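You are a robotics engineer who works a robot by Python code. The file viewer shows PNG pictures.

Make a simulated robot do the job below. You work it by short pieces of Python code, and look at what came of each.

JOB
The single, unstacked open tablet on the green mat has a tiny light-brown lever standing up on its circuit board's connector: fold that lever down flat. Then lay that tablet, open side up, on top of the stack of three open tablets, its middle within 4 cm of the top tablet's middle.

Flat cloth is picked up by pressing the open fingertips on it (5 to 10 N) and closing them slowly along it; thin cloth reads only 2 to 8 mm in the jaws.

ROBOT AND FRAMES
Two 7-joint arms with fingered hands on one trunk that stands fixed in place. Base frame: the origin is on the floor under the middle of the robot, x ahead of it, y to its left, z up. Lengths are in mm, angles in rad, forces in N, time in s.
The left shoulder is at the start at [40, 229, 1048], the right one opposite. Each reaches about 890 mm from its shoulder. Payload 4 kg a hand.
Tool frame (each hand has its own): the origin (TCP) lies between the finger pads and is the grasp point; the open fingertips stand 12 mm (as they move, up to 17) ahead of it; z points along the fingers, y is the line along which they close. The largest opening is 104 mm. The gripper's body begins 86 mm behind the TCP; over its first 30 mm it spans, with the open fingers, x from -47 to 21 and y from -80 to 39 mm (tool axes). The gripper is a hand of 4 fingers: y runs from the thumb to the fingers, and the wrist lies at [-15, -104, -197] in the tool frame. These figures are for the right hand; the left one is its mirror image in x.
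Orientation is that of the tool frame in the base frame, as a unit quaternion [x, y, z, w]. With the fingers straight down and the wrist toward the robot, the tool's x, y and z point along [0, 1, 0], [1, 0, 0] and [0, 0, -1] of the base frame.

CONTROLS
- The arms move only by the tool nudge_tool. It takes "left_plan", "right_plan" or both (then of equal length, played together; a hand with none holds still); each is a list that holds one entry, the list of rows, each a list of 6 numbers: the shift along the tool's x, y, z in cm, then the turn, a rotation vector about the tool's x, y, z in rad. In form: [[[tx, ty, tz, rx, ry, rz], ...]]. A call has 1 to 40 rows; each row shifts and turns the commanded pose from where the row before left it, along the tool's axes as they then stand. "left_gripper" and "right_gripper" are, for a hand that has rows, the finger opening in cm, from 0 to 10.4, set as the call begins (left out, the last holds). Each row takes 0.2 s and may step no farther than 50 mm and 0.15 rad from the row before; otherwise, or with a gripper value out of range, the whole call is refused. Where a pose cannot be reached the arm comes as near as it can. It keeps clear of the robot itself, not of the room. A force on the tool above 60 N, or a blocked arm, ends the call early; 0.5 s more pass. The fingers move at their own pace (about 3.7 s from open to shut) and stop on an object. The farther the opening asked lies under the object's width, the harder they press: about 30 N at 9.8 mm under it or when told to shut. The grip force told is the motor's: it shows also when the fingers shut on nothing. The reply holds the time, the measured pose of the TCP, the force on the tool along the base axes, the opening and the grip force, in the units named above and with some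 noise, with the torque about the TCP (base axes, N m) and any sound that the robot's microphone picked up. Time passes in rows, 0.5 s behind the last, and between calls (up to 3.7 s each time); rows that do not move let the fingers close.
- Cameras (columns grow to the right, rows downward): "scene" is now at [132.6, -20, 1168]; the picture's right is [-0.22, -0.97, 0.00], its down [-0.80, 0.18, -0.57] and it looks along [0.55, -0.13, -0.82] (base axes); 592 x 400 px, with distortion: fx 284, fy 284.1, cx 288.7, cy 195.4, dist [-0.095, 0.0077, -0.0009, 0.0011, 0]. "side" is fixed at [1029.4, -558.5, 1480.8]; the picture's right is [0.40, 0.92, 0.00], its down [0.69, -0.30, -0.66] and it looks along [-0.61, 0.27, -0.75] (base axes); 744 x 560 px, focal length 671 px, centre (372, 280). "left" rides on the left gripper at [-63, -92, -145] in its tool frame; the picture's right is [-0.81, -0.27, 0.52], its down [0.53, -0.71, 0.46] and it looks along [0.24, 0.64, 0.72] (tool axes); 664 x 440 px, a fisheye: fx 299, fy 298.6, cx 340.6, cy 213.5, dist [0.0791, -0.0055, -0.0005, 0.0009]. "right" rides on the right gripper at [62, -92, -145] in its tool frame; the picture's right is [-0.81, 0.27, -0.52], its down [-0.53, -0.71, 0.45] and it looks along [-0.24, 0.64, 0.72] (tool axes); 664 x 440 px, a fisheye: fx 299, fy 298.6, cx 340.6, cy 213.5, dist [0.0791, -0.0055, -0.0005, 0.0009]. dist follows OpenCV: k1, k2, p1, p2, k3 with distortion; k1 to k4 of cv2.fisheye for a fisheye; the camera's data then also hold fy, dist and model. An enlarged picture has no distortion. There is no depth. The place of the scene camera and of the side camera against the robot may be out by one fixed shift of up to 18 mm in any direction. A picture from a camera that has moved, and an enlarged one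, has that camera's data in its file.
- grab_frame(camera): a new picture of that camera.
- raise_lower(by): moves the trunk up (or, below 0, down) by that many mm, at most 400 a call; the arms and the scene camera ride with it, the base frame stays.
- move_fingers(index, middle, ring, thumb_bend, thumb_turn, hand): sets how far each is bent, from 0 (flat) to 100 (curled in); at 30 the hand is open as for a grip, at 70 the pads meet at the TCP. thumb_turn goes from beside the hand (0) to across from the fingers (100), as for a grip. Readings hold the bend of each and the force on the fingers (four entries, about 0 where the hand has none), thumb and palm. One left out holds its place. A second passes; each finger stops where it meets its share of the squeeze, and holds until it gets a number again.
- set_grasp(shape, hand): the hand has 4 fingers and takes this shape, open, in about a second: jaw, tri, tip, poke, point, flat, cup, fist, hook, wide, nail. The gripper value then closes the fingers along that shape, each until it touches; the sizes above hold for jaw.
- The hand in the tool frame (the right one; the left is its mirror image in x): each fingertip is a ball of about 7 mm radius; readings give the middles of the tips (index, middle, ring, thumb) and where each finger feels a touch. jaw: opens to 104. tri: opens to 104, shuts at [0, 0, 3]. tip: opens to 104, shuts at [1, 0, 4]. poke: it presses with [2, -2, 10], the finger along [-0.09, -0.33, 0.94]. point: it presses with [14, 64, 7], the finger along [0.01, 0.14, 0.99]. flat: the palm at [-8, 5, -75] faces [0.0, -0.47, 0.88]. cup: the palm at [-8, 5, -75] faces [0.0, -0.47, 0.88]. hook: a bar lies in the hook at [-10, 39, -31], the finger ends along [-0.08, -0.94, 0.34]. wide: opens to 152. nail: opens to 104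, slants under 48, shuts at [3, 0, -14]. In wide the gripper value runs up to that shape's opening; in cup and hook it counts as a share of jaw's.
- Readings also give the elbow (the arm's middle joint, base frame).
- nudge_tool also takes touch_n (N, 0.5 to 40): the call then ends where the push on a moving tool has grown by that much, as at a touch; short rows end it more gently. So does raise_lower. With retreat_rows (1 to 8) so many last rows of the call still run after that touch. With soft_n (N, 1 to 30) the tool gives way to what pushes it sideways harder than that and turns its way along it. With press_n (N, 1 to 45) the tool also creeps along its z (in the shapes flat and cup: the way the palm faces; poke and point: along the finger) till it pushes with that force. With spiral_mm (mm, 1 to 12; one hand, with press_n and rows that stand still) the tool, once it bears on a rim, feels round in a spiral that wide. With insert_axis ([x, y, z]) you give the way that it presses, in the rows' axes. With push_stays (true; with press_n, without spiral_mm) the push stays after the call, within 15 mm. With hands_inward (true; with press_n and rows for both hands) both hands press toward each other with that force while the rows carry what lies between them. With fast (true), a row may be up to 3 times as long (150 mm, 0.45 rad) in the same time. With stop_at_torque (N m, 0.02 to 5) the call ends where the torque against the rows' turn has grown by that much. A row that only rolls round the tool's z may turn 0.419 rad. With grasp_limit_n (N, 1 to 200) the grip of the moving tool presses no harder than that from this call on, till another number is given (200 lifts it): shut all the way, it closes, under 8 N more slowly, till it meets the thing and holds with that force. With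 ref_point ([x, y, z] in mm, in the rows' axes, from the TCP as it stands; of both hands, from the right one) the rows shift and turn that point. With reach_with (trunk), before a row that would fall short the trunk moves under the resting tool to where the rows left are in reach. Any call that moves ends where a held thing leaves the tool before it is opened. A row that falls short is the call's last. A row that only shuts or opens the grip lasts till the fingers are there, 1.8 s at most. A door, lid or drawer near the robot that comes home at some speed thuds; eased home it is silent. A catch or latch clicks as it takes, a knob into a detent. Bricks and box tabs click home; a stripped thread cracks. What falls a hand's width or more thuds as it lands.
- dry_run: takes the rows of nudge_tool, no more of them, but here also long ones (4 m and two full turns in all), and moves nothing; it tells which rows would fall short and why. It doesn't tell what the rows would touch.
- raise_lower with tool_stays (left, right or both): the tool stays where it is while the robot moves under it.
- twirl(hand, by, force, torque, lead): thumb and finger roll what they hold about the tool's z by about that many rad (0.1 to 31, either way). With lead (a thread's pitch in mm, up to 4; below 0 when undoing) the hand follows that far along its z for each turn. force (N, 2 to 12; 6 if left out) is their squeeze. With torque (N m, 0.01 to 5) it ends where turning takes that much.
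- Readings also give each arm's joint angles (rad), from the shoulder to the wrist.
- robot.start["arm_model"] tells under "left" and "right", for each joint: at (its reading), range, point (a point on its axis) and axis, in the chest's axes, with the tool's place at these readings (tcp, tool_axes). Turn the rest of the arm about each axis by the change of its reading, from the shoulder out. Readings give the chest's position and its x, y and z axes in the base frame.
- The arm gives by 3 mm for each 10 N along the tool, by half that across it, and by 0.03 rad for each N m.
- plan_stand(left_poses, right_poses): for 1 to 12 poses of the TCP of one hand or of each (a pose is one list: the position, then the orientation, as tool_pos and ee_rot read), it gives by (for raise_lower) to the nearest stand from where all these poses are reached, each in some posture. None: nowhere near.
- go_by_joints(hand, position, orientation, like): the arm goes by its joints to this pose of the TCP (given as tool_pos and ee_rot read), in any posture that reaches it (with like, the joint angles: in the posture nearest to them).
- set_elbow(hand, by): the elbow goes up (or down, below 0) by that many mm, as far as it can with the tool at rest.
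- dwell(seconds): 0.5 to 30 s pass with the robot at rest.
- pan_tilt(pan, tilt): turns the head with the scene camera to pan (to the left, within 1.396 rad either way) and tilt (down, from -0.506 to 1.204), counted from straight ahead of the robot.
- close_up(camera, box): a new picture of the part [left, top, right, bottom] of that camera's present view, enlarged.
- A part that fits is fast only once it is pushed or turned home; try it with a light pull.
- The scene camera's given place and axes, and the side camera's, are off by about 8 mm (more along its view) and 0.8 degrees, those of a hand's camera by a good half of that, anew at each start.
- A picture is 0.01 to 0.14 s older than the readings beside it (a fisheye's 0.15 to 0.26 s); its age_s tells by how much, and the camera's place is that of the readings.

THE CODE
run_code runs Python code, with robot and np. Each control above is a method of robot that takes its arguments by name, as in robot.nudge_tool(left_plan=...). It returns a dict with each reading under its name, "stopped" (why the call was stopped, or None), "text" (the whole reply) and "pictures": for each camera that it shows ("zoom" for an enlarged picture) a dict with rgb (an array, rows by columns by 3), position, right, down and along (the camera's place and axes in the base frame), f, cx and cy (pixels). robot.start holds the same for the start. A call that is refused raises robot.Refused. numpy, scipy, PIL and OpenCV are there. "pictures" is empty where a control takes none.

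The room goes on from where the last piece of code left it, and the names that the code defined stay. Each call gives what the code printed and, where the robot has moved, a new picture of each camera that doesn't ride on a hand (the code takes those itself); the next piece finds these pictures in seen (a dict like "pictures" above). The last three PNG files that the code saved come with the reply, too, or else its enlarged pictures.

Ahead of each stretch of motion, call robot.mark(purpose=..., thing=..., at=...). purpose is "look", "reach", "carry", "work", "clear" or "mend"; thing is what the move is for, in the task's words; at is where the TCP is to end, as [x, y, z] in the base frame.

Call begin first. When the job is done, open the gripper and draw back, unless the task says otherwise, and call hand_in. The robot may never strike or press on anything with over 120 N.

Request:
begin()

```text
The code runs in /workdir/runs/start0.
t: 0.0
left_tool_pos: [520.4, -53.9, 965.0]
left_ee_rot: [0.708, 0.707, -0.001, 0.0]
left_force: [-0.3, -0.1, -0.3]
left_ft_torque: [0.0, -0.02, 0.0]
left_finger_gap: 103.5
left_grip_force: 0.1
left_shape: jaw
left_bend: [30.0, 30.0, 30.0, 30.0, 97.0]
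left_finger forces: [0.0, 0.0, 0.0, 0.0, 0.0, 0.0]
left_fingertips: [[-6.3, 57.3, 2.9], [11.5, 59.2, 3.7], [28.0, 60.4, 0.0], [-0.4, -59.8, 2.3]]
left_joint angles: [1.915, 0.223, -1.593, 1.77, -1.89, 1.543, -1.587]
left_elbow: [363.9, 278.5, 1160.9]
right_tool_pos: [408.9, -477.1, 1035.9]
right_ee_rot: [0.709, 0.706, -0.001, 0.0]
right_force: [1.6, -0.5, 0.3]
right_ft_torque: [0.04, 0.0, -0.01]
right_finger_gap: 103.8
right_grip_force: 0.1
right_shape: jaw
right_bend: [30.0, 30.0, 30.0, 30.0, 97.0]
right_finger forces: [0.0, 0.0, 0.0, 0.0, 0.0, 0.0]
right_fingertips: [[6.0, 58.1, 3.5], [-10.5, 59.3, 4.0], [-27.6, 59.0, -0.9], [0.1, -59.6, 1.8]]
right_joint angles: [0.211, 1.426, 0.545, 2.007, 1.485, -1.71, 0.365]
right_elbow: [72.4, -572.4, 1020.1]
trunk travel left (down, up): [-252.0, 255.0]
chest position: [14.3, -0.3, 1046.8]
chest axes: [[0.9999, -0.0002, -0.0135], [0.0002, 1.0, 0.0], [0.0135, 0.0, 0.9999]]
head pan, tilt: [-0.225, 0.953]
at 0 s; pictures: scene, side
```

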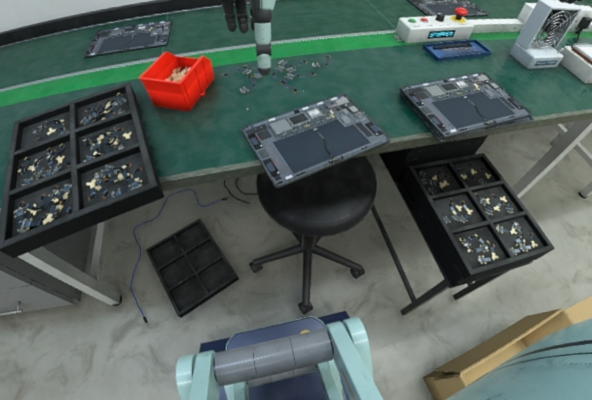

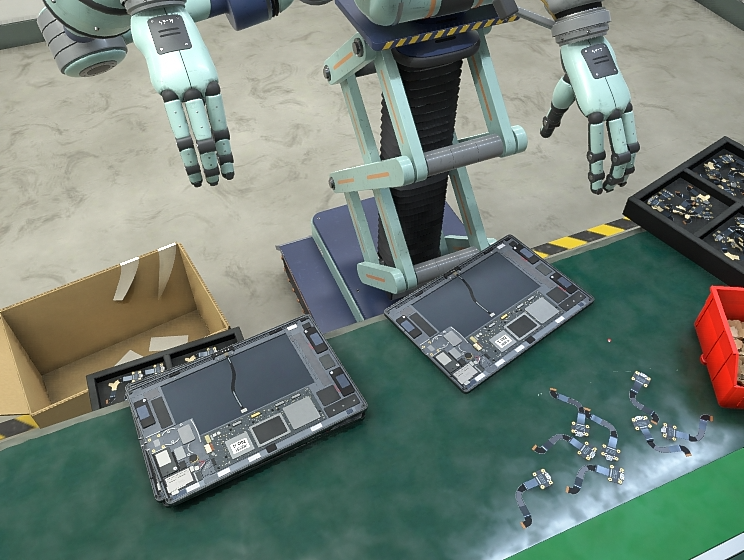

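```python
from PIL import Image
import json
print(robot.start.keys())
for k,v in robot.start['pictures'].items():
    print(k,{a:b for a,b in v.items() if a!='rgb'})
def zoom(cam,box,name=None):
    r=robot.close_up(camera=cam,box=box)
    p=r['pictures']['zoom']
    if name: Image.fromarray(p['rgb']).save(name)
    return p
z1=zoom('side',[375,220,605,400],'z1.png')
z2=zoom('scene',[230,80,400,200],'z2.png')
z3=zoom('side',[110,300,380,520],'z3.png')
print({a:b for a,b in z1.items() if a!='rgb'}, z1['rgb'].shape)
print(robot.start['arm_model'])
```

```text
dict_keys(['stopped', 'text', 't', 'left_tool_pos', 'left_ee_rot', 'left_force', 'left_ft_torque', 'left_finger_gap', 'left_grip_force', 'left_shape', 'left_bend', 'left_finger forces', 'left_fingertips', 'left_joint angles', 'left_elbow', 'right_tool_pos', 'right_ee_rot', 'right_force', 'right_ft_torque', 'right_finger_gap', 'right_grip_force', 'right_shape', 'right_bend', 'right_finger forces', 'right_fingertips', 'right_joint angles', 'right_elbow', 'trunk travel left (down, up)', 'chest position', 'chest axes', 'head pan, tilt', 'pictures', 'arm_model'])
scene {'position': array([ 132.6,  -20. , 1168. ]), 'right': array([-0.2239, -0.9746,  0.003 ]), 'down': array([-0.8018,  0.1825, -0.569 ]), 'along': array([ 0.554 , -0.1298, -0.8223]), 'f': 284.0, 'cx': 288.7, 'cy': 195.4, 'fy': 284.1, 'dist': array([-0.095 ,  0.0077, -0.0009,  0.0011,  0.    ]), 'model': 'radial', 'age_s': 0.048}
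right {'position': array([ 317.8, -411.9, 1180.4]), 'right': array([ 0.2723, -0.8112,  0.5175]), 'down': array([-0.7162, -0.53  , -0.4541]), 'along': array([ 0.6426, -0.2469, -0.7253]), 'f': 299.0, 'cx': 340.6, 'cy': 213.5, 'fy': 298.6, 'dist': array([ 0.0791, -0.0055, -0.0005,  0.0009]), 'model': 'fisheye', 'age_s': 0.221}
left {'position': array([ 429.7, -117.3, 1110.4]), 'right': array([-0.274 , -0.8093, -0.5195]), 'down': array([-0.7145,  0.5329, -0.4534]), 'along': array([ 0.6438,  0.2469, -0.7243]), 'f': 299.0, 'cx': 340.6, 'cy': 213.5, 'fy': 298.6, 'dist': array([ 0.0791, -0.0055, -0.0005,  0.0009]), 'model': 'fisheye', 'age_s': 0.242}
side {'position': array([1029.4, -558.5, 1480.8]), 'right': array([0.4004, 0.9164, 0.    ]), 'down': array([ 0.6868, -0.3001, -0.662 ]), 'along': array([-0.6066,  0.265 , -0.7495]), 'f': 671.1, 'cx': 372.0, 'cy': 280.0, 'age_s': 0.086}
{'position': array([1029.4, -558.5, 1480.8]), 'right': array([0.4004, 0.9164, 0.    ]), 'down': array([ 0.6868, -0.3001, -0.662 ]), 'along': array([-0.6066,  0.265 , -0.7495]), 'f': 2087.7, 'cx': 4.9, 'cy': 186.7, 'age_s': 0.086} (560, 744, 3)
{'left': {'at': [1.91498, 0.22358, -1.59436, 1.76976, -1.89089, 1.54235, -1.5865], 'range': [[-1.15192, 2.96706], [-0.40143, 2.56563], [-2.56563, 2.56563], [0.03491, 2.51327], [-2.86234, 2.86234], [-2.00713, 2.00713], [-3.00197, 3.00197]], 'point': [[25.9, 158.0, 0.7], [25.9, 228.9, 0.7], [120.3, 251.9, 36.0], [347.2, 275.7, 120.0], [378.8, 175.5, 129.2], [385.5, -38.9, 126.4], [419.8, -38.8, 83.4]], 'axis': [[0.0, -1.0, 0.0], [-0.35, 0.0, 0.9367], [-0.9134, -0.2217, -0.3413], [0.345, 0.0229, -0.9383], [-0.031, 0.9994, 0.013], [0.7818, 0.0161, 0.6233], [-0.6233, -0.0011, 0.782]], 'slides': [False, False, False, False, False, False, False], 'tcp': [495.3, -53.7,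 -68.0], 'tool_axes': [[-0.001, 1.0, 0.0006], [0.9996, 0.001, 0.0272], [0.0272, 0.0006, -0.9996]]}, 'right': {'at': [0.21031, 1.42506, 0.54384, 2.00626, 1.48615, -1.70972, 0.36408], 'range': [[-1.15192, 2.96706], [-0.40143, 2.56563], [-2.56563, 2.56563], [0.03491, 2.51327], [-2.86234, 2.86234], [-2.00713, 2.00713], [-3.00197, 3.00197]], 'point': [[25.9, -157.9, 0.7], [25.9, -228.9, 0.7], [29.2, -331.1, -13.9], [58.9, -572.0, -27.1], [133.7, -565.0, 46.9], [271.0, -490.1, 193.8], [305.2, -490.3, 150.7]], 'axis': [[0.0, -1.0, 0.0], [-0.9751, 0.0, -0.2219], [0.0322, -0.9894, -0.1416], [-0.6924, -0.1242, 0.7108], [0.6399, 0.3493, 0.6845], [0.2735, -0.9359, 0.2219], [0.6226, -0.0036, -0.7826]], 'slides': [False, False, False, False, False, False, False], 'tcp': [380.6, -475.7, -0.7], 'tool_axes': [[0.0056, 1.0, -0.0002], [0.9996, -0.0056, 0.0263], [0.0263, -0.0003, -0.9997]]}}
at 0 s; pictures: z1.png, z2.png, z3.png
```

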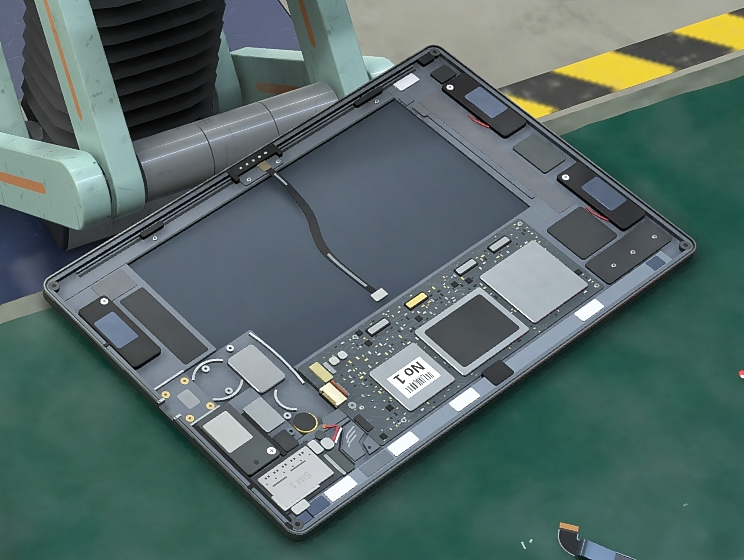

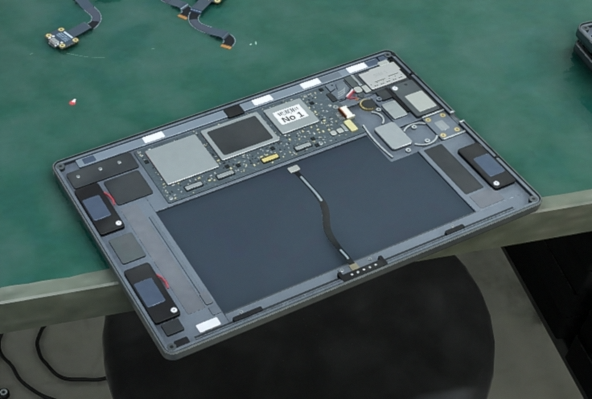

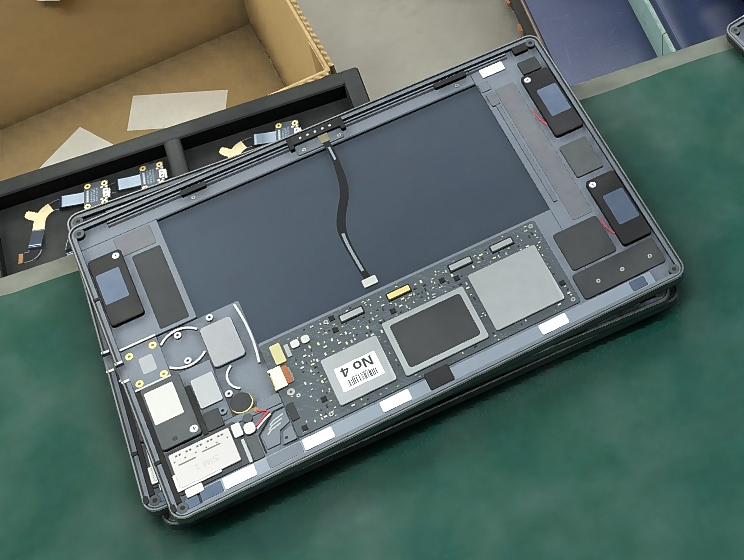

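```python
z4=zoom('side',[460,328,496,355],'z1.png')
z5=zoom('scene',[318,105,342,123],'z2.png')
z6=zoom('side',[195,423,231,450],'z3.png')
for z in (z4,z5,z6): print({a:b for a,b in z.items() if a!='rgb'}, z['rgb'].shape)
```

```text
{'position': array([1029.4, -558.5, 1480.8]), 'right': array([0.4004, 0.9164, 0.    ]), 'down': array([ 0.6868, -0.3001, -0.662 ]), 'along': array([-0.6066,  0.265 , -0.7495]), 'f': 10736.9, 'cx': -1324.0, 'cy': -704.0, 'age_s': 0.086} (560, 744, 3)
{'position': array([ 132.6,  -20. , 1168. ]), 'right': array([-0.2239, -0.9746,  0.003 ]), 'down': array([-0.8018,  0.1825, -0.569 ]), 'along': array([ 0.554 , -0.1298, -0.8223]), 'f': 3538.1, 'cx': -223.4, 'cy': 1222.5, 'age_s': 0.048} (399, 592, 3)
{'position': array([1029.4, -558.5, 1480.8]), 'right': array([0.4004, 0.9164, 0.    ]), 'down': array([ 0.6868, -0.3001, -0.662 ]), 'along': array([-0.6066,  0.265 , -0.7495]), 'f': 10736.9, 'cx': 2916.0, 'cy': -2224.0, 'age_s': 0.086} (560, 744, 3)
at 0 s; pictures: z1.png, z2.png, z3.png
```

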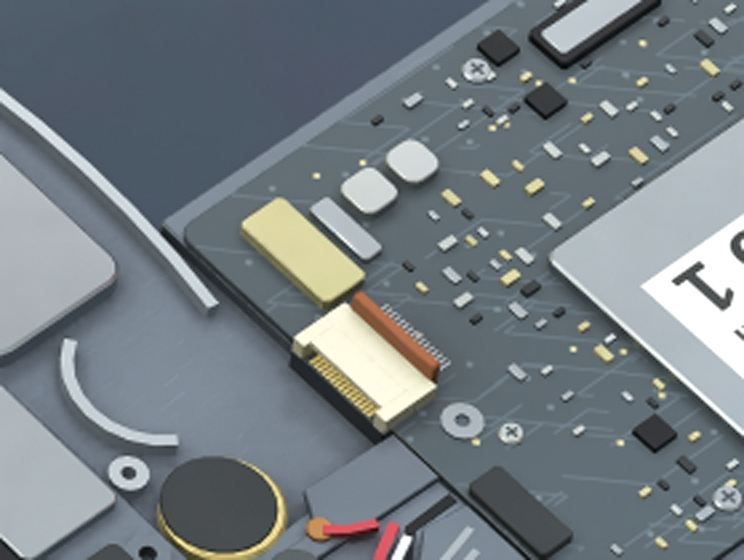

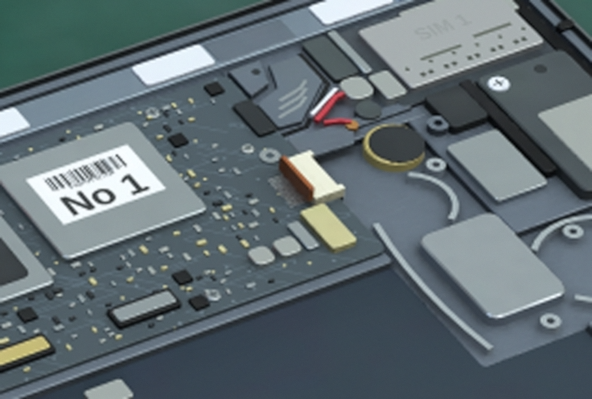

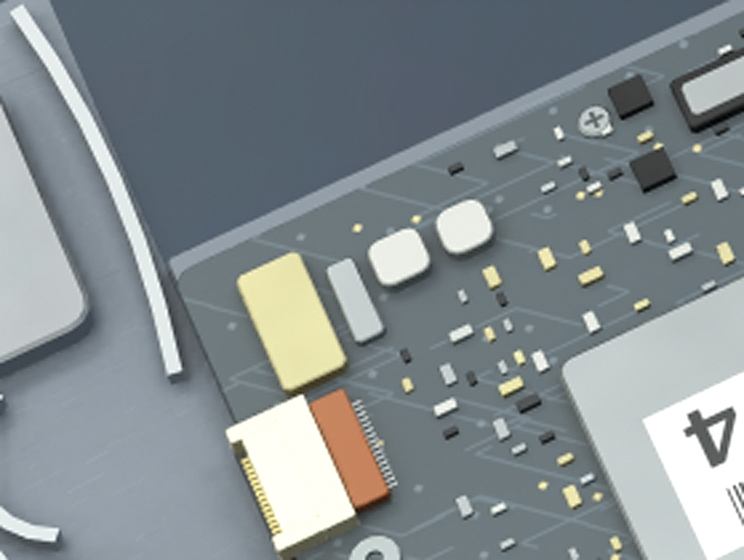

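```python
def grab(cam,name=None):
    r=robot.grab_frame(camera=cam)
    p=r['pictures'][cam]
    if name: Image.fromarray(p['rgb']).save(name)
    return p
gl=grab('left','l.png'); gr=grab('right','r.png')
```

```text
at 0 s; pictures: l.png, r.png
```

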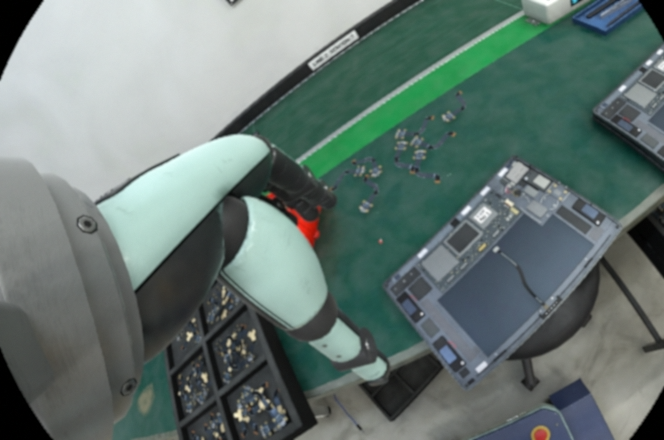

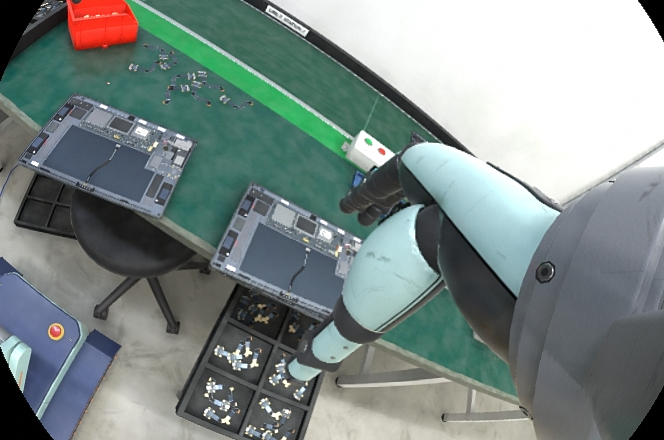

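```python
zl=zoom('left',[370,140,640,400],'z1.png')
zr=zoom('right',[5,80,215,235],'z2.png')
zr2=zoom('right',[195,165,405,340],'z3.png')
for z in (zl,zr,zr2): print({a:b for a,b in z.items() if a!='rgb'}, z['rgb'].shape)
```

```text
{'position': array([ 429.7, -117.3, 1110.4]), 'right': array([-0.274 , -0.8093, -0.5195]), 'down': array([-0.7145,  0.5329, -0.4534]), 'along': array([ 0.6438,  0.2469, -0.7243]), 'f': 439.3, 'cx': -43.9, 'cy': 186.7, 'age_s': 0.242} (664, 664, 3)
{'position': array([ 317.8, -411.9, 1180.4]), 'right': array([ 0.2723, -0.8112,  0.5175]), 'down': array([-0.7162, -0.53  , -0.4541]), 'along': array([ 0.6426, -0.2469, -0.7253]), 'f': 466.6, 'cx': 869.4, 'cy': 479.6, 'age_s': 0.221} (664, 664, 3)
{'position': array([ 317.8, -411.9, 1180.4]), 'right': array([ 0.2723, -0.8112,  0.5175]), 'down': array([-0.7162, -0.53  , -0.4541]), 'along': array([ 0.6426, -0.2469, -0.7253]), 'f': 857.1, 'cx': 467.8, 'cy': 203.0, 'age_s': 0.221} (664, 664, 3)
at 0 s; pictures: z1.png, z2.png, z3.png
```

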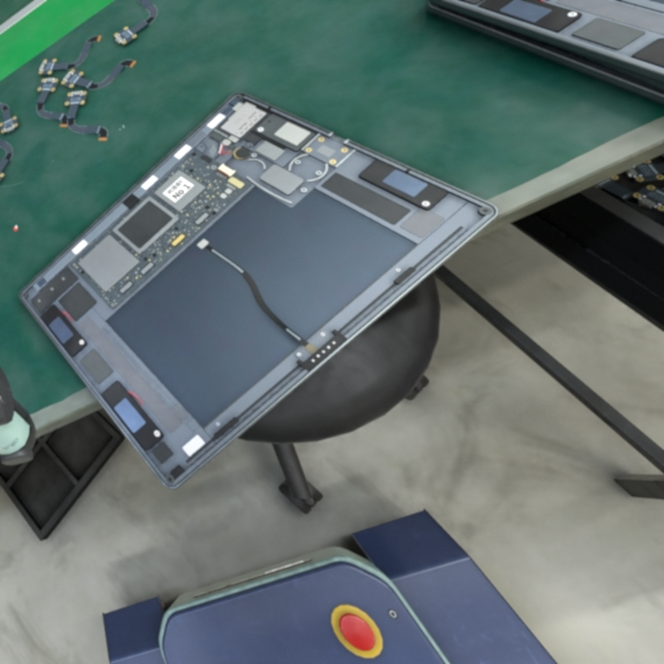

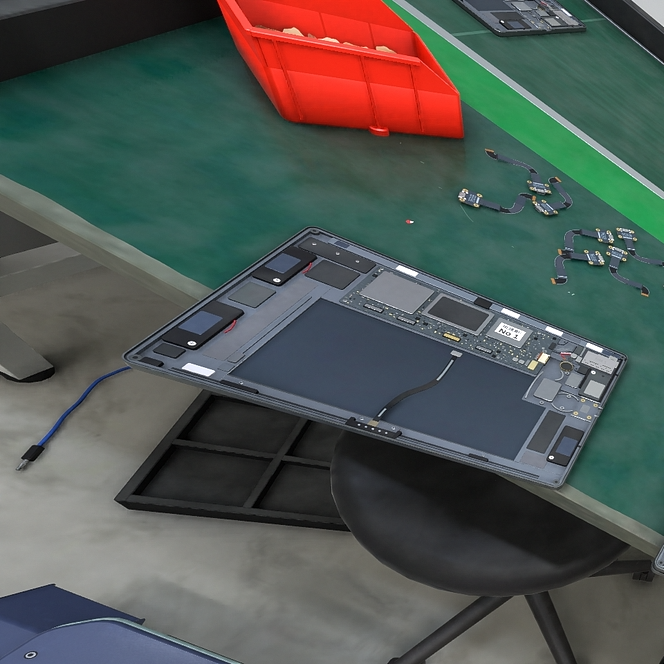

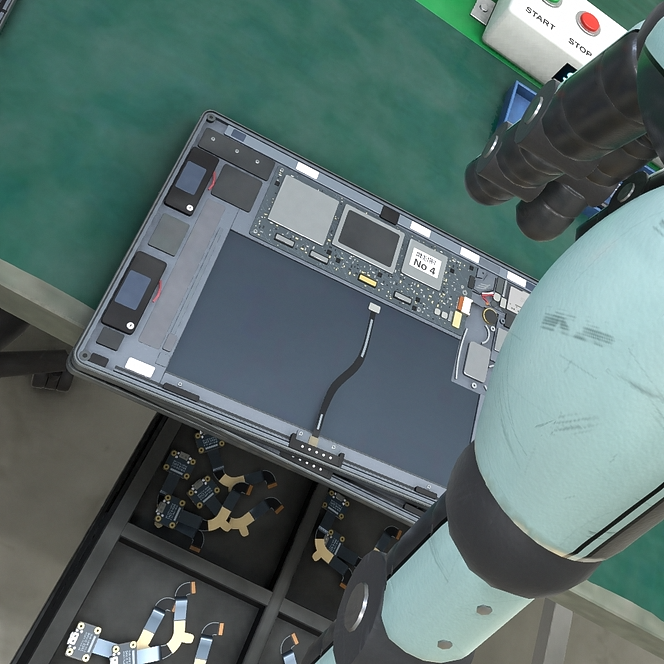

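```python
from scipy.spatial.transform import Rotation as R
import cv2
np.set_printoptions(precision=3,suppress=True,linewidth=150)
def ray(p,uv):
    d=np.array(p['along'])+(uv[0]-p['cx'])/p['f']*np.array(p['right'])+(uv[1]-p['cy'])/p.get('fy',p['f'])*np.array(p['down'])
    return np.array(p['position'],float),d/np.linalg.norm(d)
def tri(obs):
    A=np.zeros((3,3));b=np.zeros(3)
    rs=[ray(p,uv) for p,uv in obs]
    for o,d in rs:
        M=np.eye(3)-np.outer(d,d);A+=M;b+=M@o
    x=np.linalg.solve(A,b)
    return x,[round(float(np.linalg.norm(np.cross(x-o,d))),1) for o,d in rs]
def onz(p,uv,z):
    o,d=ray(p,uv);return o+d*(z-o[2])/d[2]
def proj(p,X):
    v=np.array(X,float)-p['position'];z=v@np.array(p['along'])
    return np.stack([p['cx']+p['f']*(v@np.array(p['right']))/z,p['cy']+p.get('fy',p['f'])*(v@np.array(p['down']))/z],-1)
F={'NL':[(432,52),(171,352),(170,479),(131,357)],'FL':[(684,245),(60,167),(27,297),(312,231)],'FR':[(297,526),(388,55),(239,98),(624,358)],'NR':[(55,287),(533,199),(484,211),(556,482)],
'plug':[(379,294),(294,169),(203,244),(456,354)],'yel':[(416,300),(269,158),(177,240),(453,338)],'conn':[(333,394),(347,112),(227,171),(544,359)]}
for k,v in F.items():
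    obs=list(zip([z1,z2,zl,zr],v))
    print(k,tri(obs),tri(obs[2:]),tri(obs[:2]))
zs=zoom('scene',[390,60,545,155],'z1.png')
```

```text
NL (array([438.606, -65.077, 752.491]), [6.2, 5.2, 5.8, 5.1]) (array([438.703, -58.923, 752.346]), [0.8, 0.8]) (array([440.564, -70.444, 749.434]), [0.2, 0.2])
FL (array([592.444, -26.212, 754.788]), [6.8, 6.2, 5.3, 5.2]) (array([592.457, -19.316, 749.991]), [1.4, 1.4]) (array([597.821, -31.628, 755.264]), [2.5, 2.5])
FR (array([ 653.859, -263.903,  757.112]), [5.2, 11.3, 6.7, 7.4]) (array([ 653.196, -257.476,  753.546]), [1.8, 1.8]) (array([ 659.444, -272.144,  761.174]), [3.2, 3.2])
NR (array([ 499.89 , -303.006,  757.093]), [6.0, 12.4, 6.0, 7.7]) (array([ 499.023, -295.857,  756.816]), [1.5, 1.5]) (array([ 504.001, -311.337,  758.319]), [6.2, 6.2])
plug (array([ 560.81 , -169.613,  753.82 ]), [5.5, 8.7, 6.4, 6.3]) (array([ 560.502, -163.093,  750.458]), [1.9, 1.9]) (array([ 565.866, -176.921,  754.861]), [1.9, 1.9])
yel (array([ 572.213, -156.791,  755.337]), [5.2, 8.1, 7.0, 5.5]) (array([ 573.265, -149.9  ,  749.386]), [1.8, 1.8]) (array([ 576.969, -163.811,  756.813]), [0.9, 0.9])
conn (array([ 601.908, -217.368,  756.855]), [5.5, 10.3, 6.6, 7.0]) (array([ 601.358, -210.863,  753.176]), [2.0, 2.0]) (array([ 607.672, -225.386,  759.556]), [2.6, 2.6])
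at 0 s; pictures: z1.png
```

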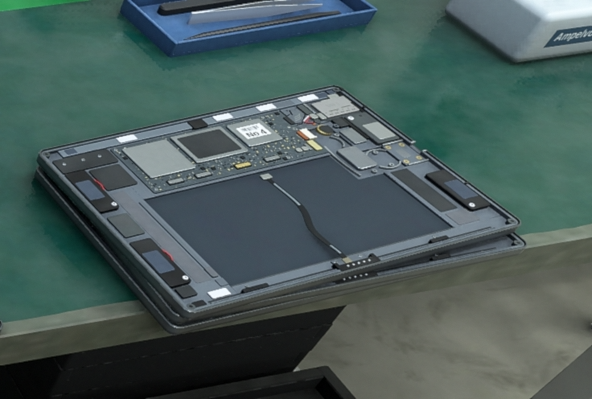

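```python
S=robot.start
def pose(r,h): return np.array(r[h+'_tool_pos'],float),R.from_quat(r[h+'_ee_rot'])
def tips(r,h):
    p,q=pose(r,h);return p+q.apply(np.array(r[h+'_fingertips'],float))
from PIL import ImageDraw
def overlay(p,pts,name,rad=7,col=(255,0,0)):
    im=Image.fromarray(p['rgb']).copy();d=ImageDraw.Draw(im)
    for X in pts:
        u=proj(p,X);z=(np.array(X)-p['position'])@p['along'];r=rad*p['f']/z
        d.ellipse([u[0]-r,u[1]-r,u[0]+r,u[1]+r],outline=col)
    im.save(name)
hl=zoom('side',[525,100,655,200]);hr=zoom('side',[160,125,250,195]);hs=zoom('scene',[210,5,310,80])
overlay(hl,tips(S,'left'),'z1.png');overlay(hr,tips(S,'right'),'z2.png');overlay(hs,tips(S,'left'),'z3.png')
print(proj(hl,tips(S,'left')),proj(hr,tips(S,'right')),proj(hs,tips(S,'left')))
```

```text
[[454.639 458.047]
 [528.161 444.592]
 [600.019 414.474]
 [167.156 145.109]] [[ 594.167  354.728]
 [ 473.408  395.399]
 [ 335.633  398.207]
 [ 329.885 -128.135]] [[245.516 162.97 ]
 [187.954 168.919]
 [131.957 160.207]
 [286.411 375.691]]
at 0 s; pictures: z1.png, z2.png, z3.png
```

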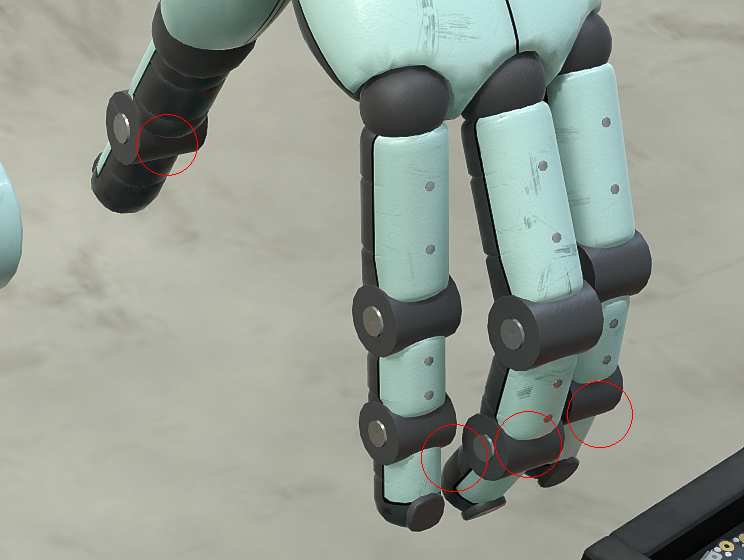

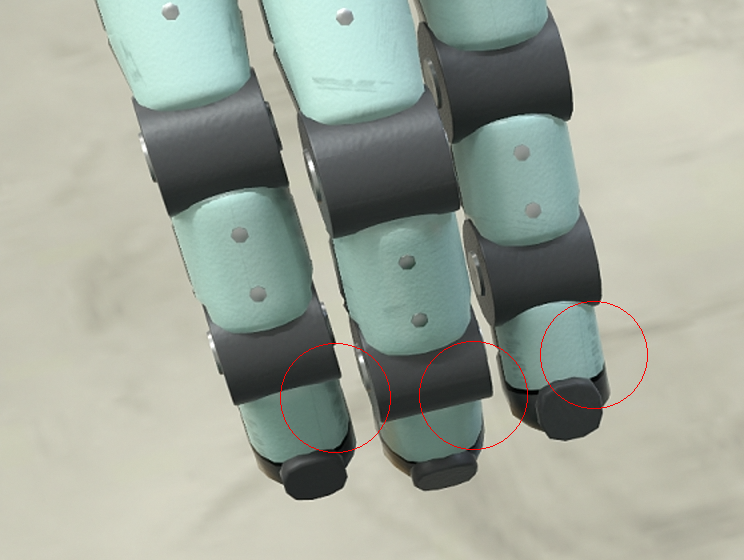

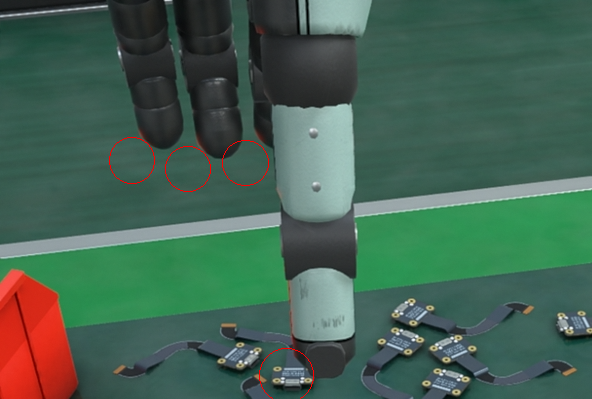

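```python
hl1=zoom('left',[280,160,360,240]);hl2=zoom('left',[330,325,410,405]);hr1=zoom('right',[325,165,405,245]);hr2=zoom('right',[265,325,345,405])
def ov(p,pts,rad=7,col=(255,0,0)):
    im=Image.fromarray(p['rgb']).copy();d=ImageDraw.Draw(im)
    for X in pts:
        u=proj(p,X);z=(np.array(X)-p['position'])@p['along'];r=rad*p['f']/z
        d.ellipse([u[0]-r,u[1]-r,u[0]+r,u[1]+r],outline=col)
    return np.array(im)
Image.fromarray(np.hstack([ov(hl1,tips(S,'left')),ov(hl2,tips(S,'left'))])).save('z1.png')
Image.fromarray(np.hstack([ov(hr1,tips(S,'right')),ov(hr2,tips(S,'right'))])).save('z2.png')
print(proj(hl1,tips(S,'left')),proj(hl2,tips(S,'left')),proj(hr1,tips(S,'right')),proj(hr2,tips(S,'right')))
r=robot.grab_frame(camera='left');print(r.keys());print(r['text'])
```

```text
[[ 395.297  354.287]
 [ 239.934  449.499]
 [  73.754  517.065]
 [ 797.082 1787.831]] [[  28.188 -824.022]
 [ -95.54  -748.197]
 [-227.882 -694.389]
 [ 348.162  317.624]] [[ 265.418  311.905]
 [ 409.125  403.061]
 [ 586.414  480.271]
 [-119.178 1741.615]] [[ 702.193 -818.558]
 [ 815.895 -746.436]
 [ 956.168 -685.346]
 [ 397.898  312.64 ]]
dict_keys(['stopped', 'text', 'taken', 'pictures'])
taken
at 0 s; pictures: z1.png, z2.png
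```

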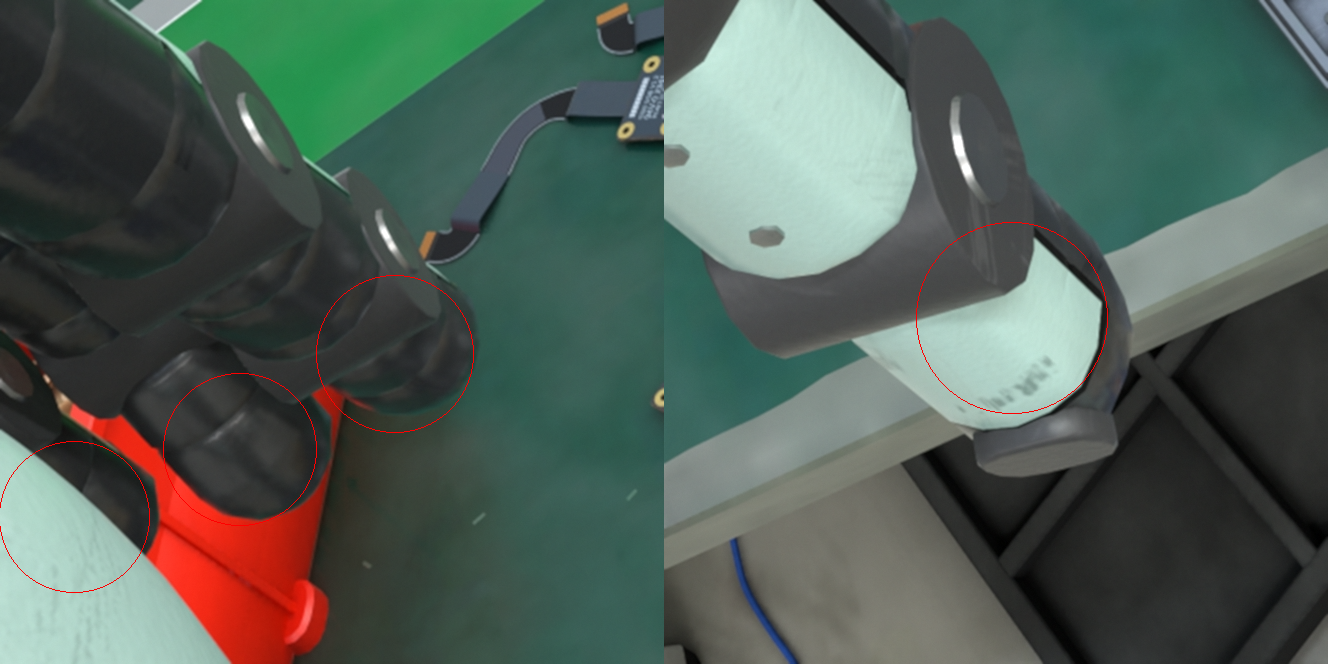

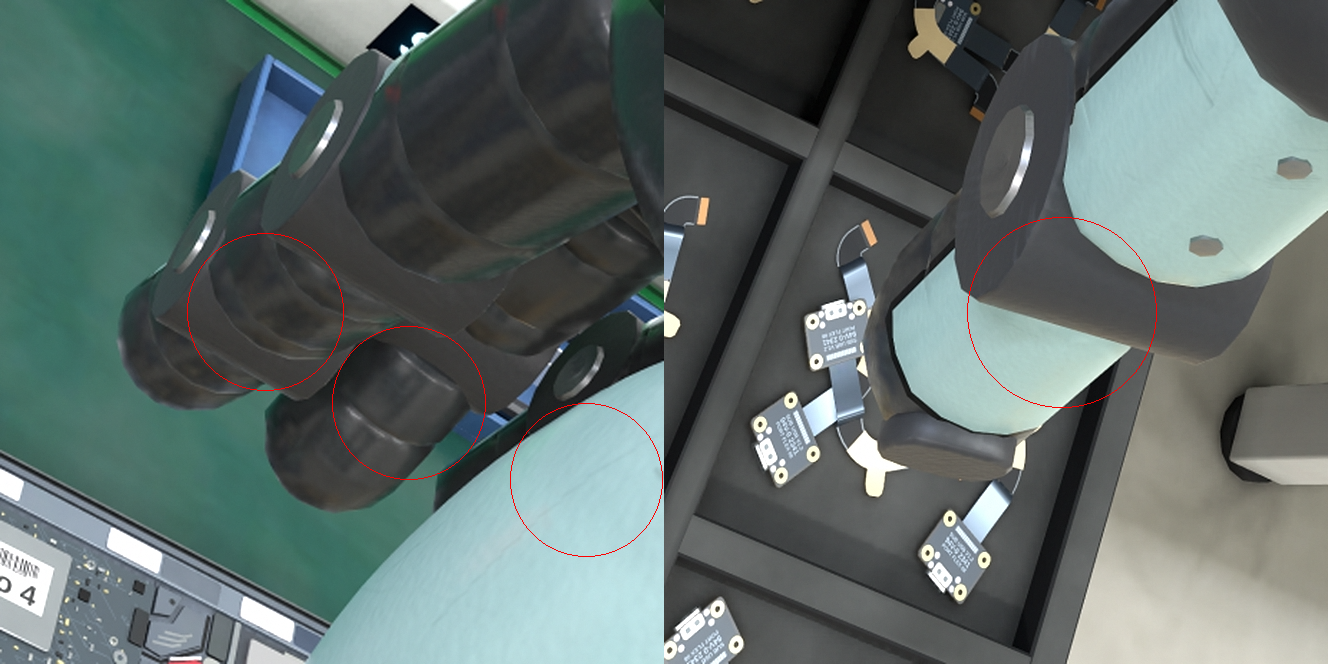

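```python
from scipy.optimize import least_squares
CORR={c:np.zeros(6) for c in ('side','scene','left','right')}
def camR(p):
    M=np.array([p['right'],p['down'],p['along']],float).T
    u,s,vt=np.linalg.svd(M);return u@vt
def cor(p,c=None):
    c=CORR[p['cam']] if c is None else c
    M=camR(p);q=dict(p);q['position']=np.array(p['position'])+M@c[:3]
    M2=M@R.from_rotvec(c[3:]).as_matrix();q['right'],q['down'],q['along']=M2.T
    return q
def zoom(cam,box,name=None):
    r=robot.close_up(camera=cam,box=[int(round(b)) for b in box])
    p=dict(r['pictures']['zoom']);p['cam']=cam
    if name: Image.fromarray(p['rgb']).save(name)
    return p
for c,l in {'side':[z1,z3,z4,z6,hl,hr],'scene':[z2,z5,zs,hs],'left':[zl,hl1,hl2],'right':[zr,zr2,hr1,hr2]}.items():
    for p in l:p['cam']=c
TL=tips(S,'left');TR=tips(S,'right')
known=[(hl1,(400,337),TL[0],.8),(hl1,(247,441),TL[1],.8),(hl2,(371,332),TL[3],1.2),(hr1,(196,331),TR[0],.8),(hr1,(342,432),TR[1],.8),(hr2,(298,340),TR[3],1.2),
(hl,(125,181),TL[3],1.2),(hl,(404,497),TL[0],1.2),(hl,(474,484),TL[1],1.5),(hr,(556,381),TR[0],1.2),(hr,(431,430),TR[1],1.2),(hr,(303,436),TR[2],1.2),
(hs,(159,126),TL[2],1.2),(hs,(219,135),TL[1],1.2),(hs,(322,340),TL[3],1.5)]
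ties={k:list(zip([z1,z2,zl,zr],v)) for k,v in F.items()}
ties['sNL']=[(z3,(531,45)),(zs,(190,308)),(zr2,(85,356))]
ties['sFL']=[(z3,(675,269)),(zs,(47,156)),(zr2,(210,118))]
ties['sFR']=[(z3,(181,512)),(zs,(334,89))]
ties['sNR']=[(z3,(79,235)),(zs,(512,221))]
ties['splug']=[(z3,(370,281)),(zs,(266,177)),(zr2,(374,308))]
ties['syel']=[(z3,(399,292)),(zs,(243,165)),(zr2,(368,280))]
ties['red']=[(z2,(73,102)),(zl,(16,228)),(zr,(409,221)),(z1,(743,374))]
cams=list(CORR)
def BA(ties,known,level=(),pxs=1.0,verbose=True):
    keys=list(ties)
    X0=np.array([tri([(cor(p),uv) for p,uv in ties[k]])[0] for k in keys])
    ob=[(p,uv,i) for i,k in enumerate(keys) for p,uv in ties[k]]
    def pack(ps): return dict(M=np.array([camR(p) for p in ps]),o=np.array([p['position'] for p in ps]),f=np.array([p['f'] for p in ps]),c=np.array([[p['cx'],p['cy']] for p in ps]),ci=np.array([cams.index(p['cam']) for p in ps]))
    A=pack([o[0] for o in ob]);uvA=np.array([o[1] for o in ob],float);iA=np.array([o[2] for o in ob])
    B=pack([o[0] for o in known]);uvB=np.array([o[1] for o in known],float);XB=np.array([o[2] for o in known]);sB=np.array([o[3] for o in known])
    def pr(P,C,X):
        v=np.einsum('nji,nj->ni',P['M'],X-P['o'])-C[P['ci'],:3]
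        Rm=R.from_rotvec(C[:,3:]).as_matrix()[P['ci']]
        v=np.einsum('nji,nj->ni',Rm,v)
        return P['c']+P['f'][:,None]*v[:,:2]/v[:,2:],v[:,2]
    def res(x):
        C=x[:24].reshape(4,6);X=x[24:].reshape(-1,3)
        u,z=pr(A,C,X[iA]);r1=((u-uvA)/pxs).ravel()
        u,z=pr(B,C,XB);r2=((u-uvB)*(z/B['f']/sB)[:,None]).ravel()
        sg=np.array([[11]*3+[.01]*3]*2+[[4]*3+[.006]*3]*2)
        r4=[(X[keys.index(k),2]-np.mean([X[keys.index(j),2] for j in g]))/.2 for g in level for k in g]
        return np.concatenate([r1,r2,(C/sg).ravel(),r4])
    x0=np.concatenate([np.concatenate([CORR[c] for c in cams]),X0.ravel()])
    s=least_squares(res,x0,x_scale='jac',loss='soft_l1',f_scale=2)
    for i,c in enumerate(cams):CORR[c]=s.x[6*i:6*i+6]
    r=res(s.x);n=2*len(ob)
    if verbose:
        print('rms px',np.sqrt(np.mean(r[:n]**2))*pxs,'max',np.abs(r[:n]).max());print('known',r[n:n+2*len(known)].round(1));print(CORR)
    return dict(zip(keys,s.x[24:].reshape(-1,3)))
LV=[('NL','FL','FR','NR'),('sNL','sFL','sFR','sNR')]
P=BA(ties,known,LV)
for k,v in P.items():print(k,v)
for a,b in [('NL','NR'),('FL','FR'),('NL','FL'),('NR','FR')]:print(a,b,np.linalg.norm(P[a]-P[b]),np.linalg.norm(P['s'+a]-P['s'+b]))
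```

```text
rms px 0.6146677779337569 max 2.14037619513806
known [ 1.   1.2  0.7  0.3 -0.9 -0.8  0.3  0.9  0.2 -0.3  1.3 -0.6  0.   0.4  0.1 -0.6  0.5 -0.4  0.2  0.8  0.8 -0.3 -0.1 -0.7 -0.4 -0.8 -0.7 -0.8  0.4
  1. ]
{'side': array([ 4.613,  1.369, -8.697,  0.007,  0.004, -0.006]), 'scene': array([-8.897, -3.065, 21.572, -0.003, -0.008, -0.001]), 'left': array([ 0.014,  1.064,  0.913,  0.003, -0.006, -0.005]), 'right': array([ 6.561, -0.675, -1.467,  0.008, -0.003,  0.002])}
NL [440.232 -58.462 755.992]
FL [594.491 -18.606 756.005]
FR [ 657.598 -255.765  755.951]
NR [ 503.542 -295.107  756.034]
plug [ 563.408 -161.633  754.08 ]
yel [ 574.537 -148.926  755.875]
conn [ 605.137 -209.265  756.226]
sNL [ 478.915 -405.132  769.922]
sFL [ 636.324 -388.272  769.937]
sFR [ 663.771 -632.225  769.943]
sNR [ 504.193 -648.215  770.026]
splug [ 583.736 -524.69   767.845]
syel [ 596.484 -513.889  770.277]
red [663.358 -35.254 750.491]
NL NR 244.96803475919324 244.39427222718533
FL FR 245.41172069235304 245.49251759608362
NL FL 159.32444442734626 158.31002992854923
NR FR 158.99934593823951 160.37689395232246
at 0 s; pictures: none, as the robot has not moved
```

```python
def ortho(p,z,xr,yr,s=2,grid=20,name=None):
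    # picture: up = +x, left = +y
    xs=np.arange(xr[1],xr[0],-1/s);ys=np.arange(yr[1],yr[0],-1/s)
    Y,X=np.meshgrid(ys,xs);W=np.stack([X,Y,np.full_like(X,z)],-1)
    uv=proj(cor(p),W).astype(np.float32)
    im=cv2.remap(p['rgb'],uv[...,0],uv[...,1],cv2.INTER_CUBIC)
    if grid:
        o=im.copy()
        for x in np.arange(np.ceil(xr[0]/grid)*grid,xr[1],grid):
            v=int(round((xr[1]-x)*s));cv2.line(o,(0,v),(im.shape[1],v),(255,255,0),1)
        for y in np.arange(np.ceil(yr[0]/grid)*grid,yr[1],grid):
            u=int(round((yr[1]-y)*s));cv2.line(o,(u,0),(u,im.shape[0]),(255,255,0),1)
        im=cv2.addWeighted(im,.75,o,.25,0)
        for x in np.arange(np.ceil(xr[0]/grid)*grid,xr[1],grid):
            cv2.putText(im,'%d'%x,(2,int((xr[1]-x)*s)-2),0,.4,(255,255,0),1)
        for y in np.arange(np.ceil(yr[0]/grid)*grid,yr[1],grid):
            cv2.putText(im,'%d'%y,(int((yr[1]-y)*s)+1,12),0,.35,(255,255,0),1)
    if name:Image.fromarray(im).save(name)
    return im
wide_side=zoom('side',[60,190,660,540]);wide_scene=zoom('scene',[170,50,560,210])
ortho(wide_side,749,(400,720),(-720,60),2,name='z1.png');ortho(wide_scene,749,(400,720),(-720,60),2,name='z2.png')
ortho(z1,756,(420,680),(-320,0),4,name='z3.png');
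```

```text
at 0 s; pictures: z1.png, z2.png, z3.png
```

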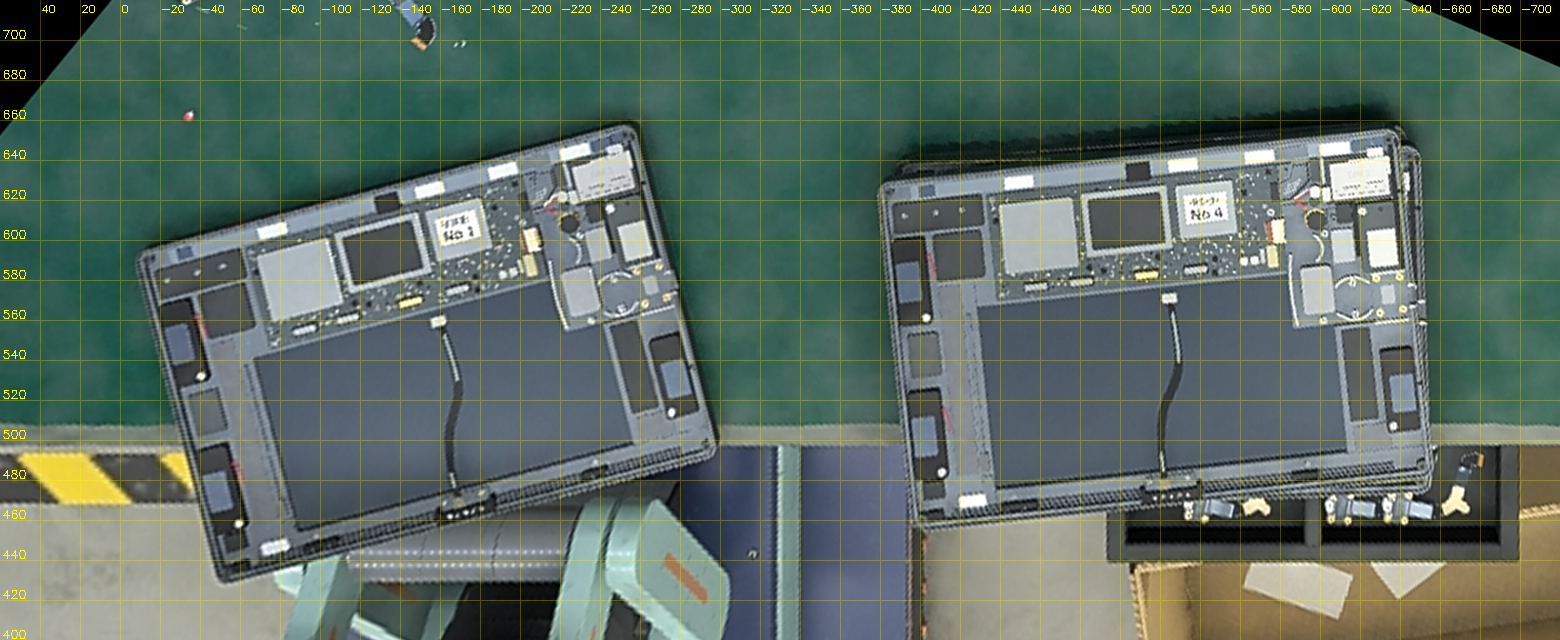

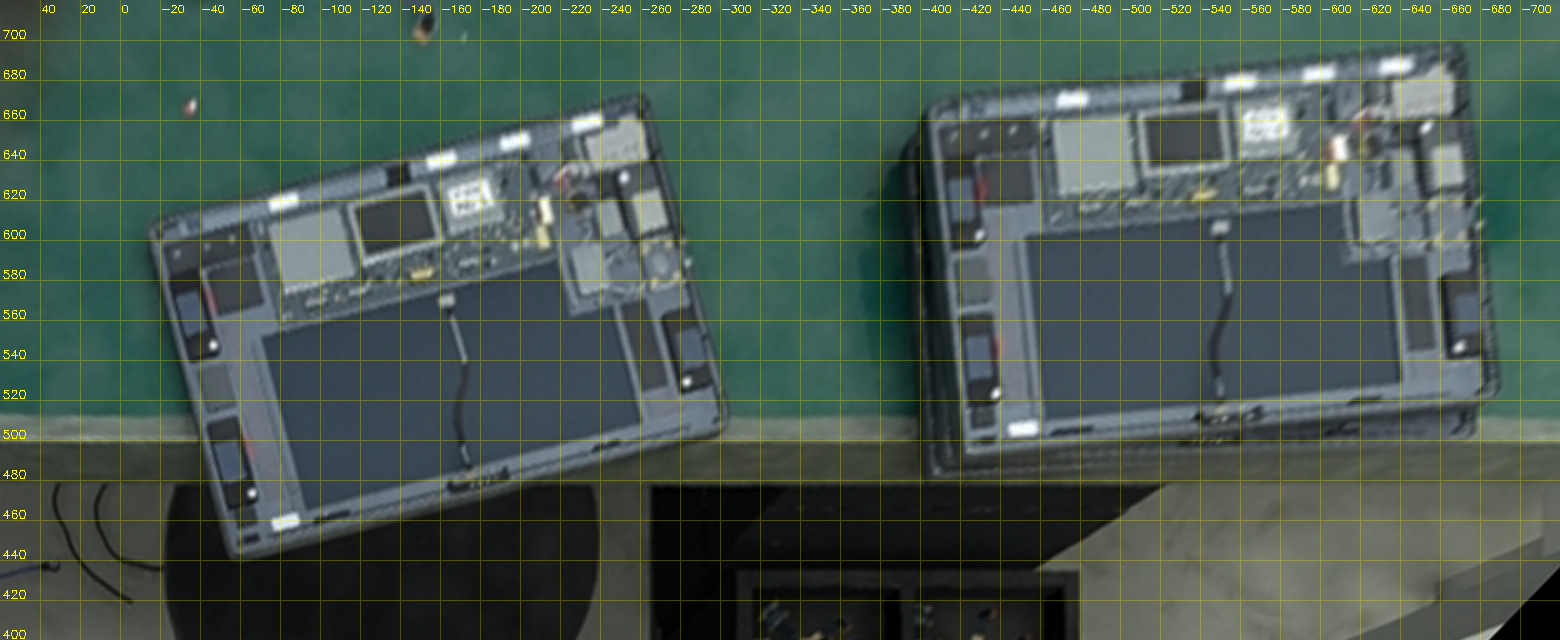

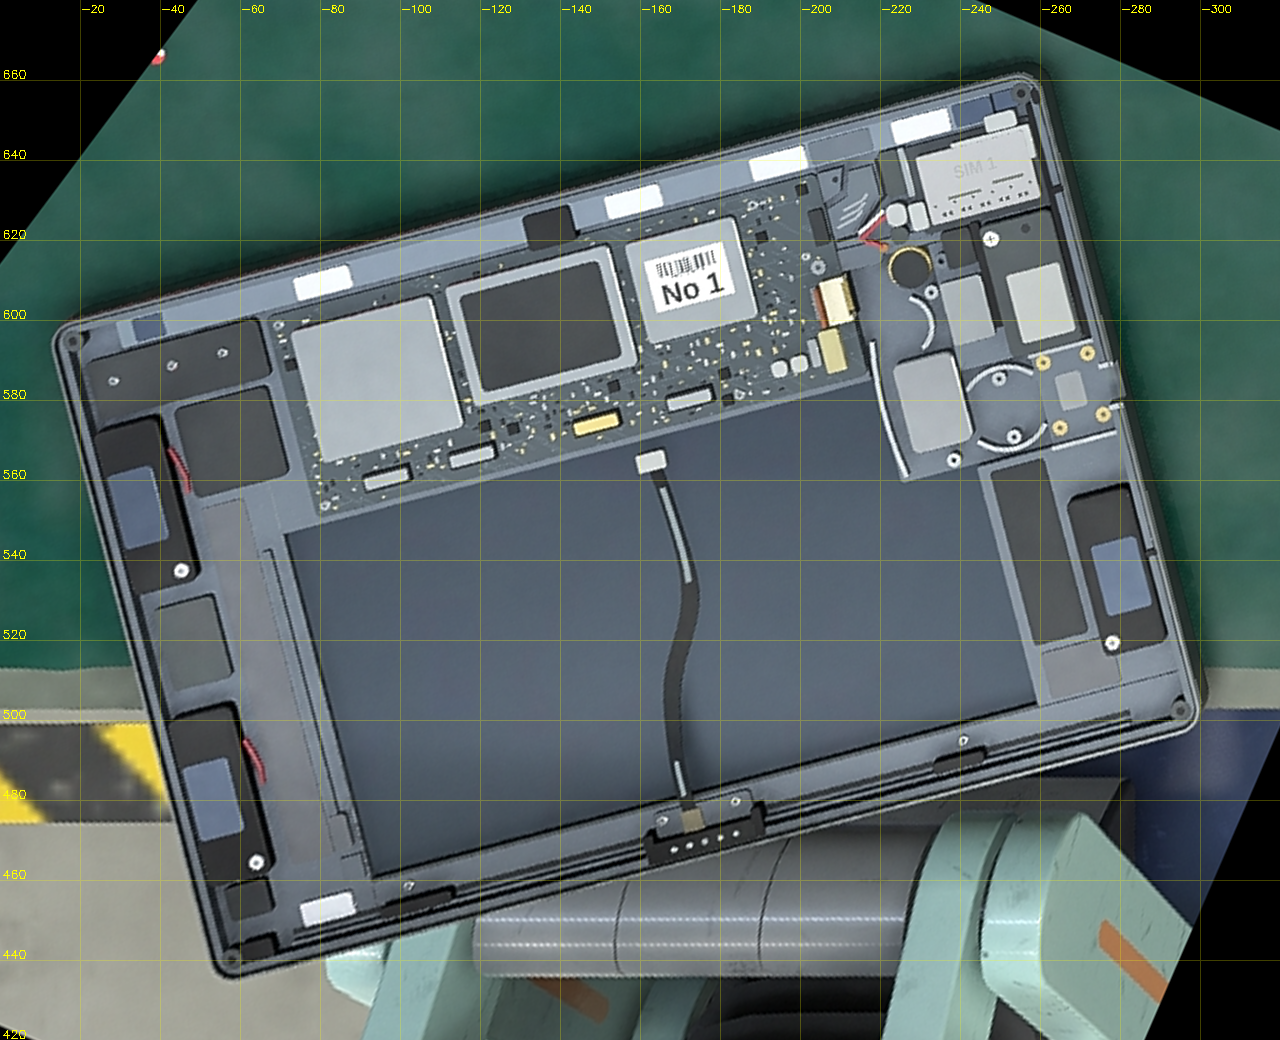

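```python
l1=zoom('left',[497,190,523,216]);r1=zoom('right',[140,133,166,159]);s1=zoom('scene',[325,110,335,118])
print(l1['f'],r1['f'],s1['f'])
def crop(p,X,w=60,k=6):
    u=proj(cor(p),X);x0,y0=int(u[0]-w),int(u[1]-w)
    im=np.array(Image.fromarray(p['rgb']).crop((x0,y0,x0+2*w,y0+2*w)).resize((2*w*k,2*w*k),Image.BICUBIC))
    print(p['cam'],'crop origin',x0,y0,'k',k);return im
Image.fromarray(np.hstack([crop(l1,P['conn'],50),crop(r1,P['conn'],50),crop(s1,P['conn'],100,3)])).save('z1.png')
r2=zoom('right',[200,245,345,335],'z2.png')
s2=zoom('scene',[425,105,540,150],'z3.png')
```

```text
2477.0 2477.0 3538.1
left crop origin 273 285 k 6
right crop origin 315 274 k 6
scene crop origin 214 77 k 3
at 0 s; pictures: z1.png, z2.png, z3.png
```

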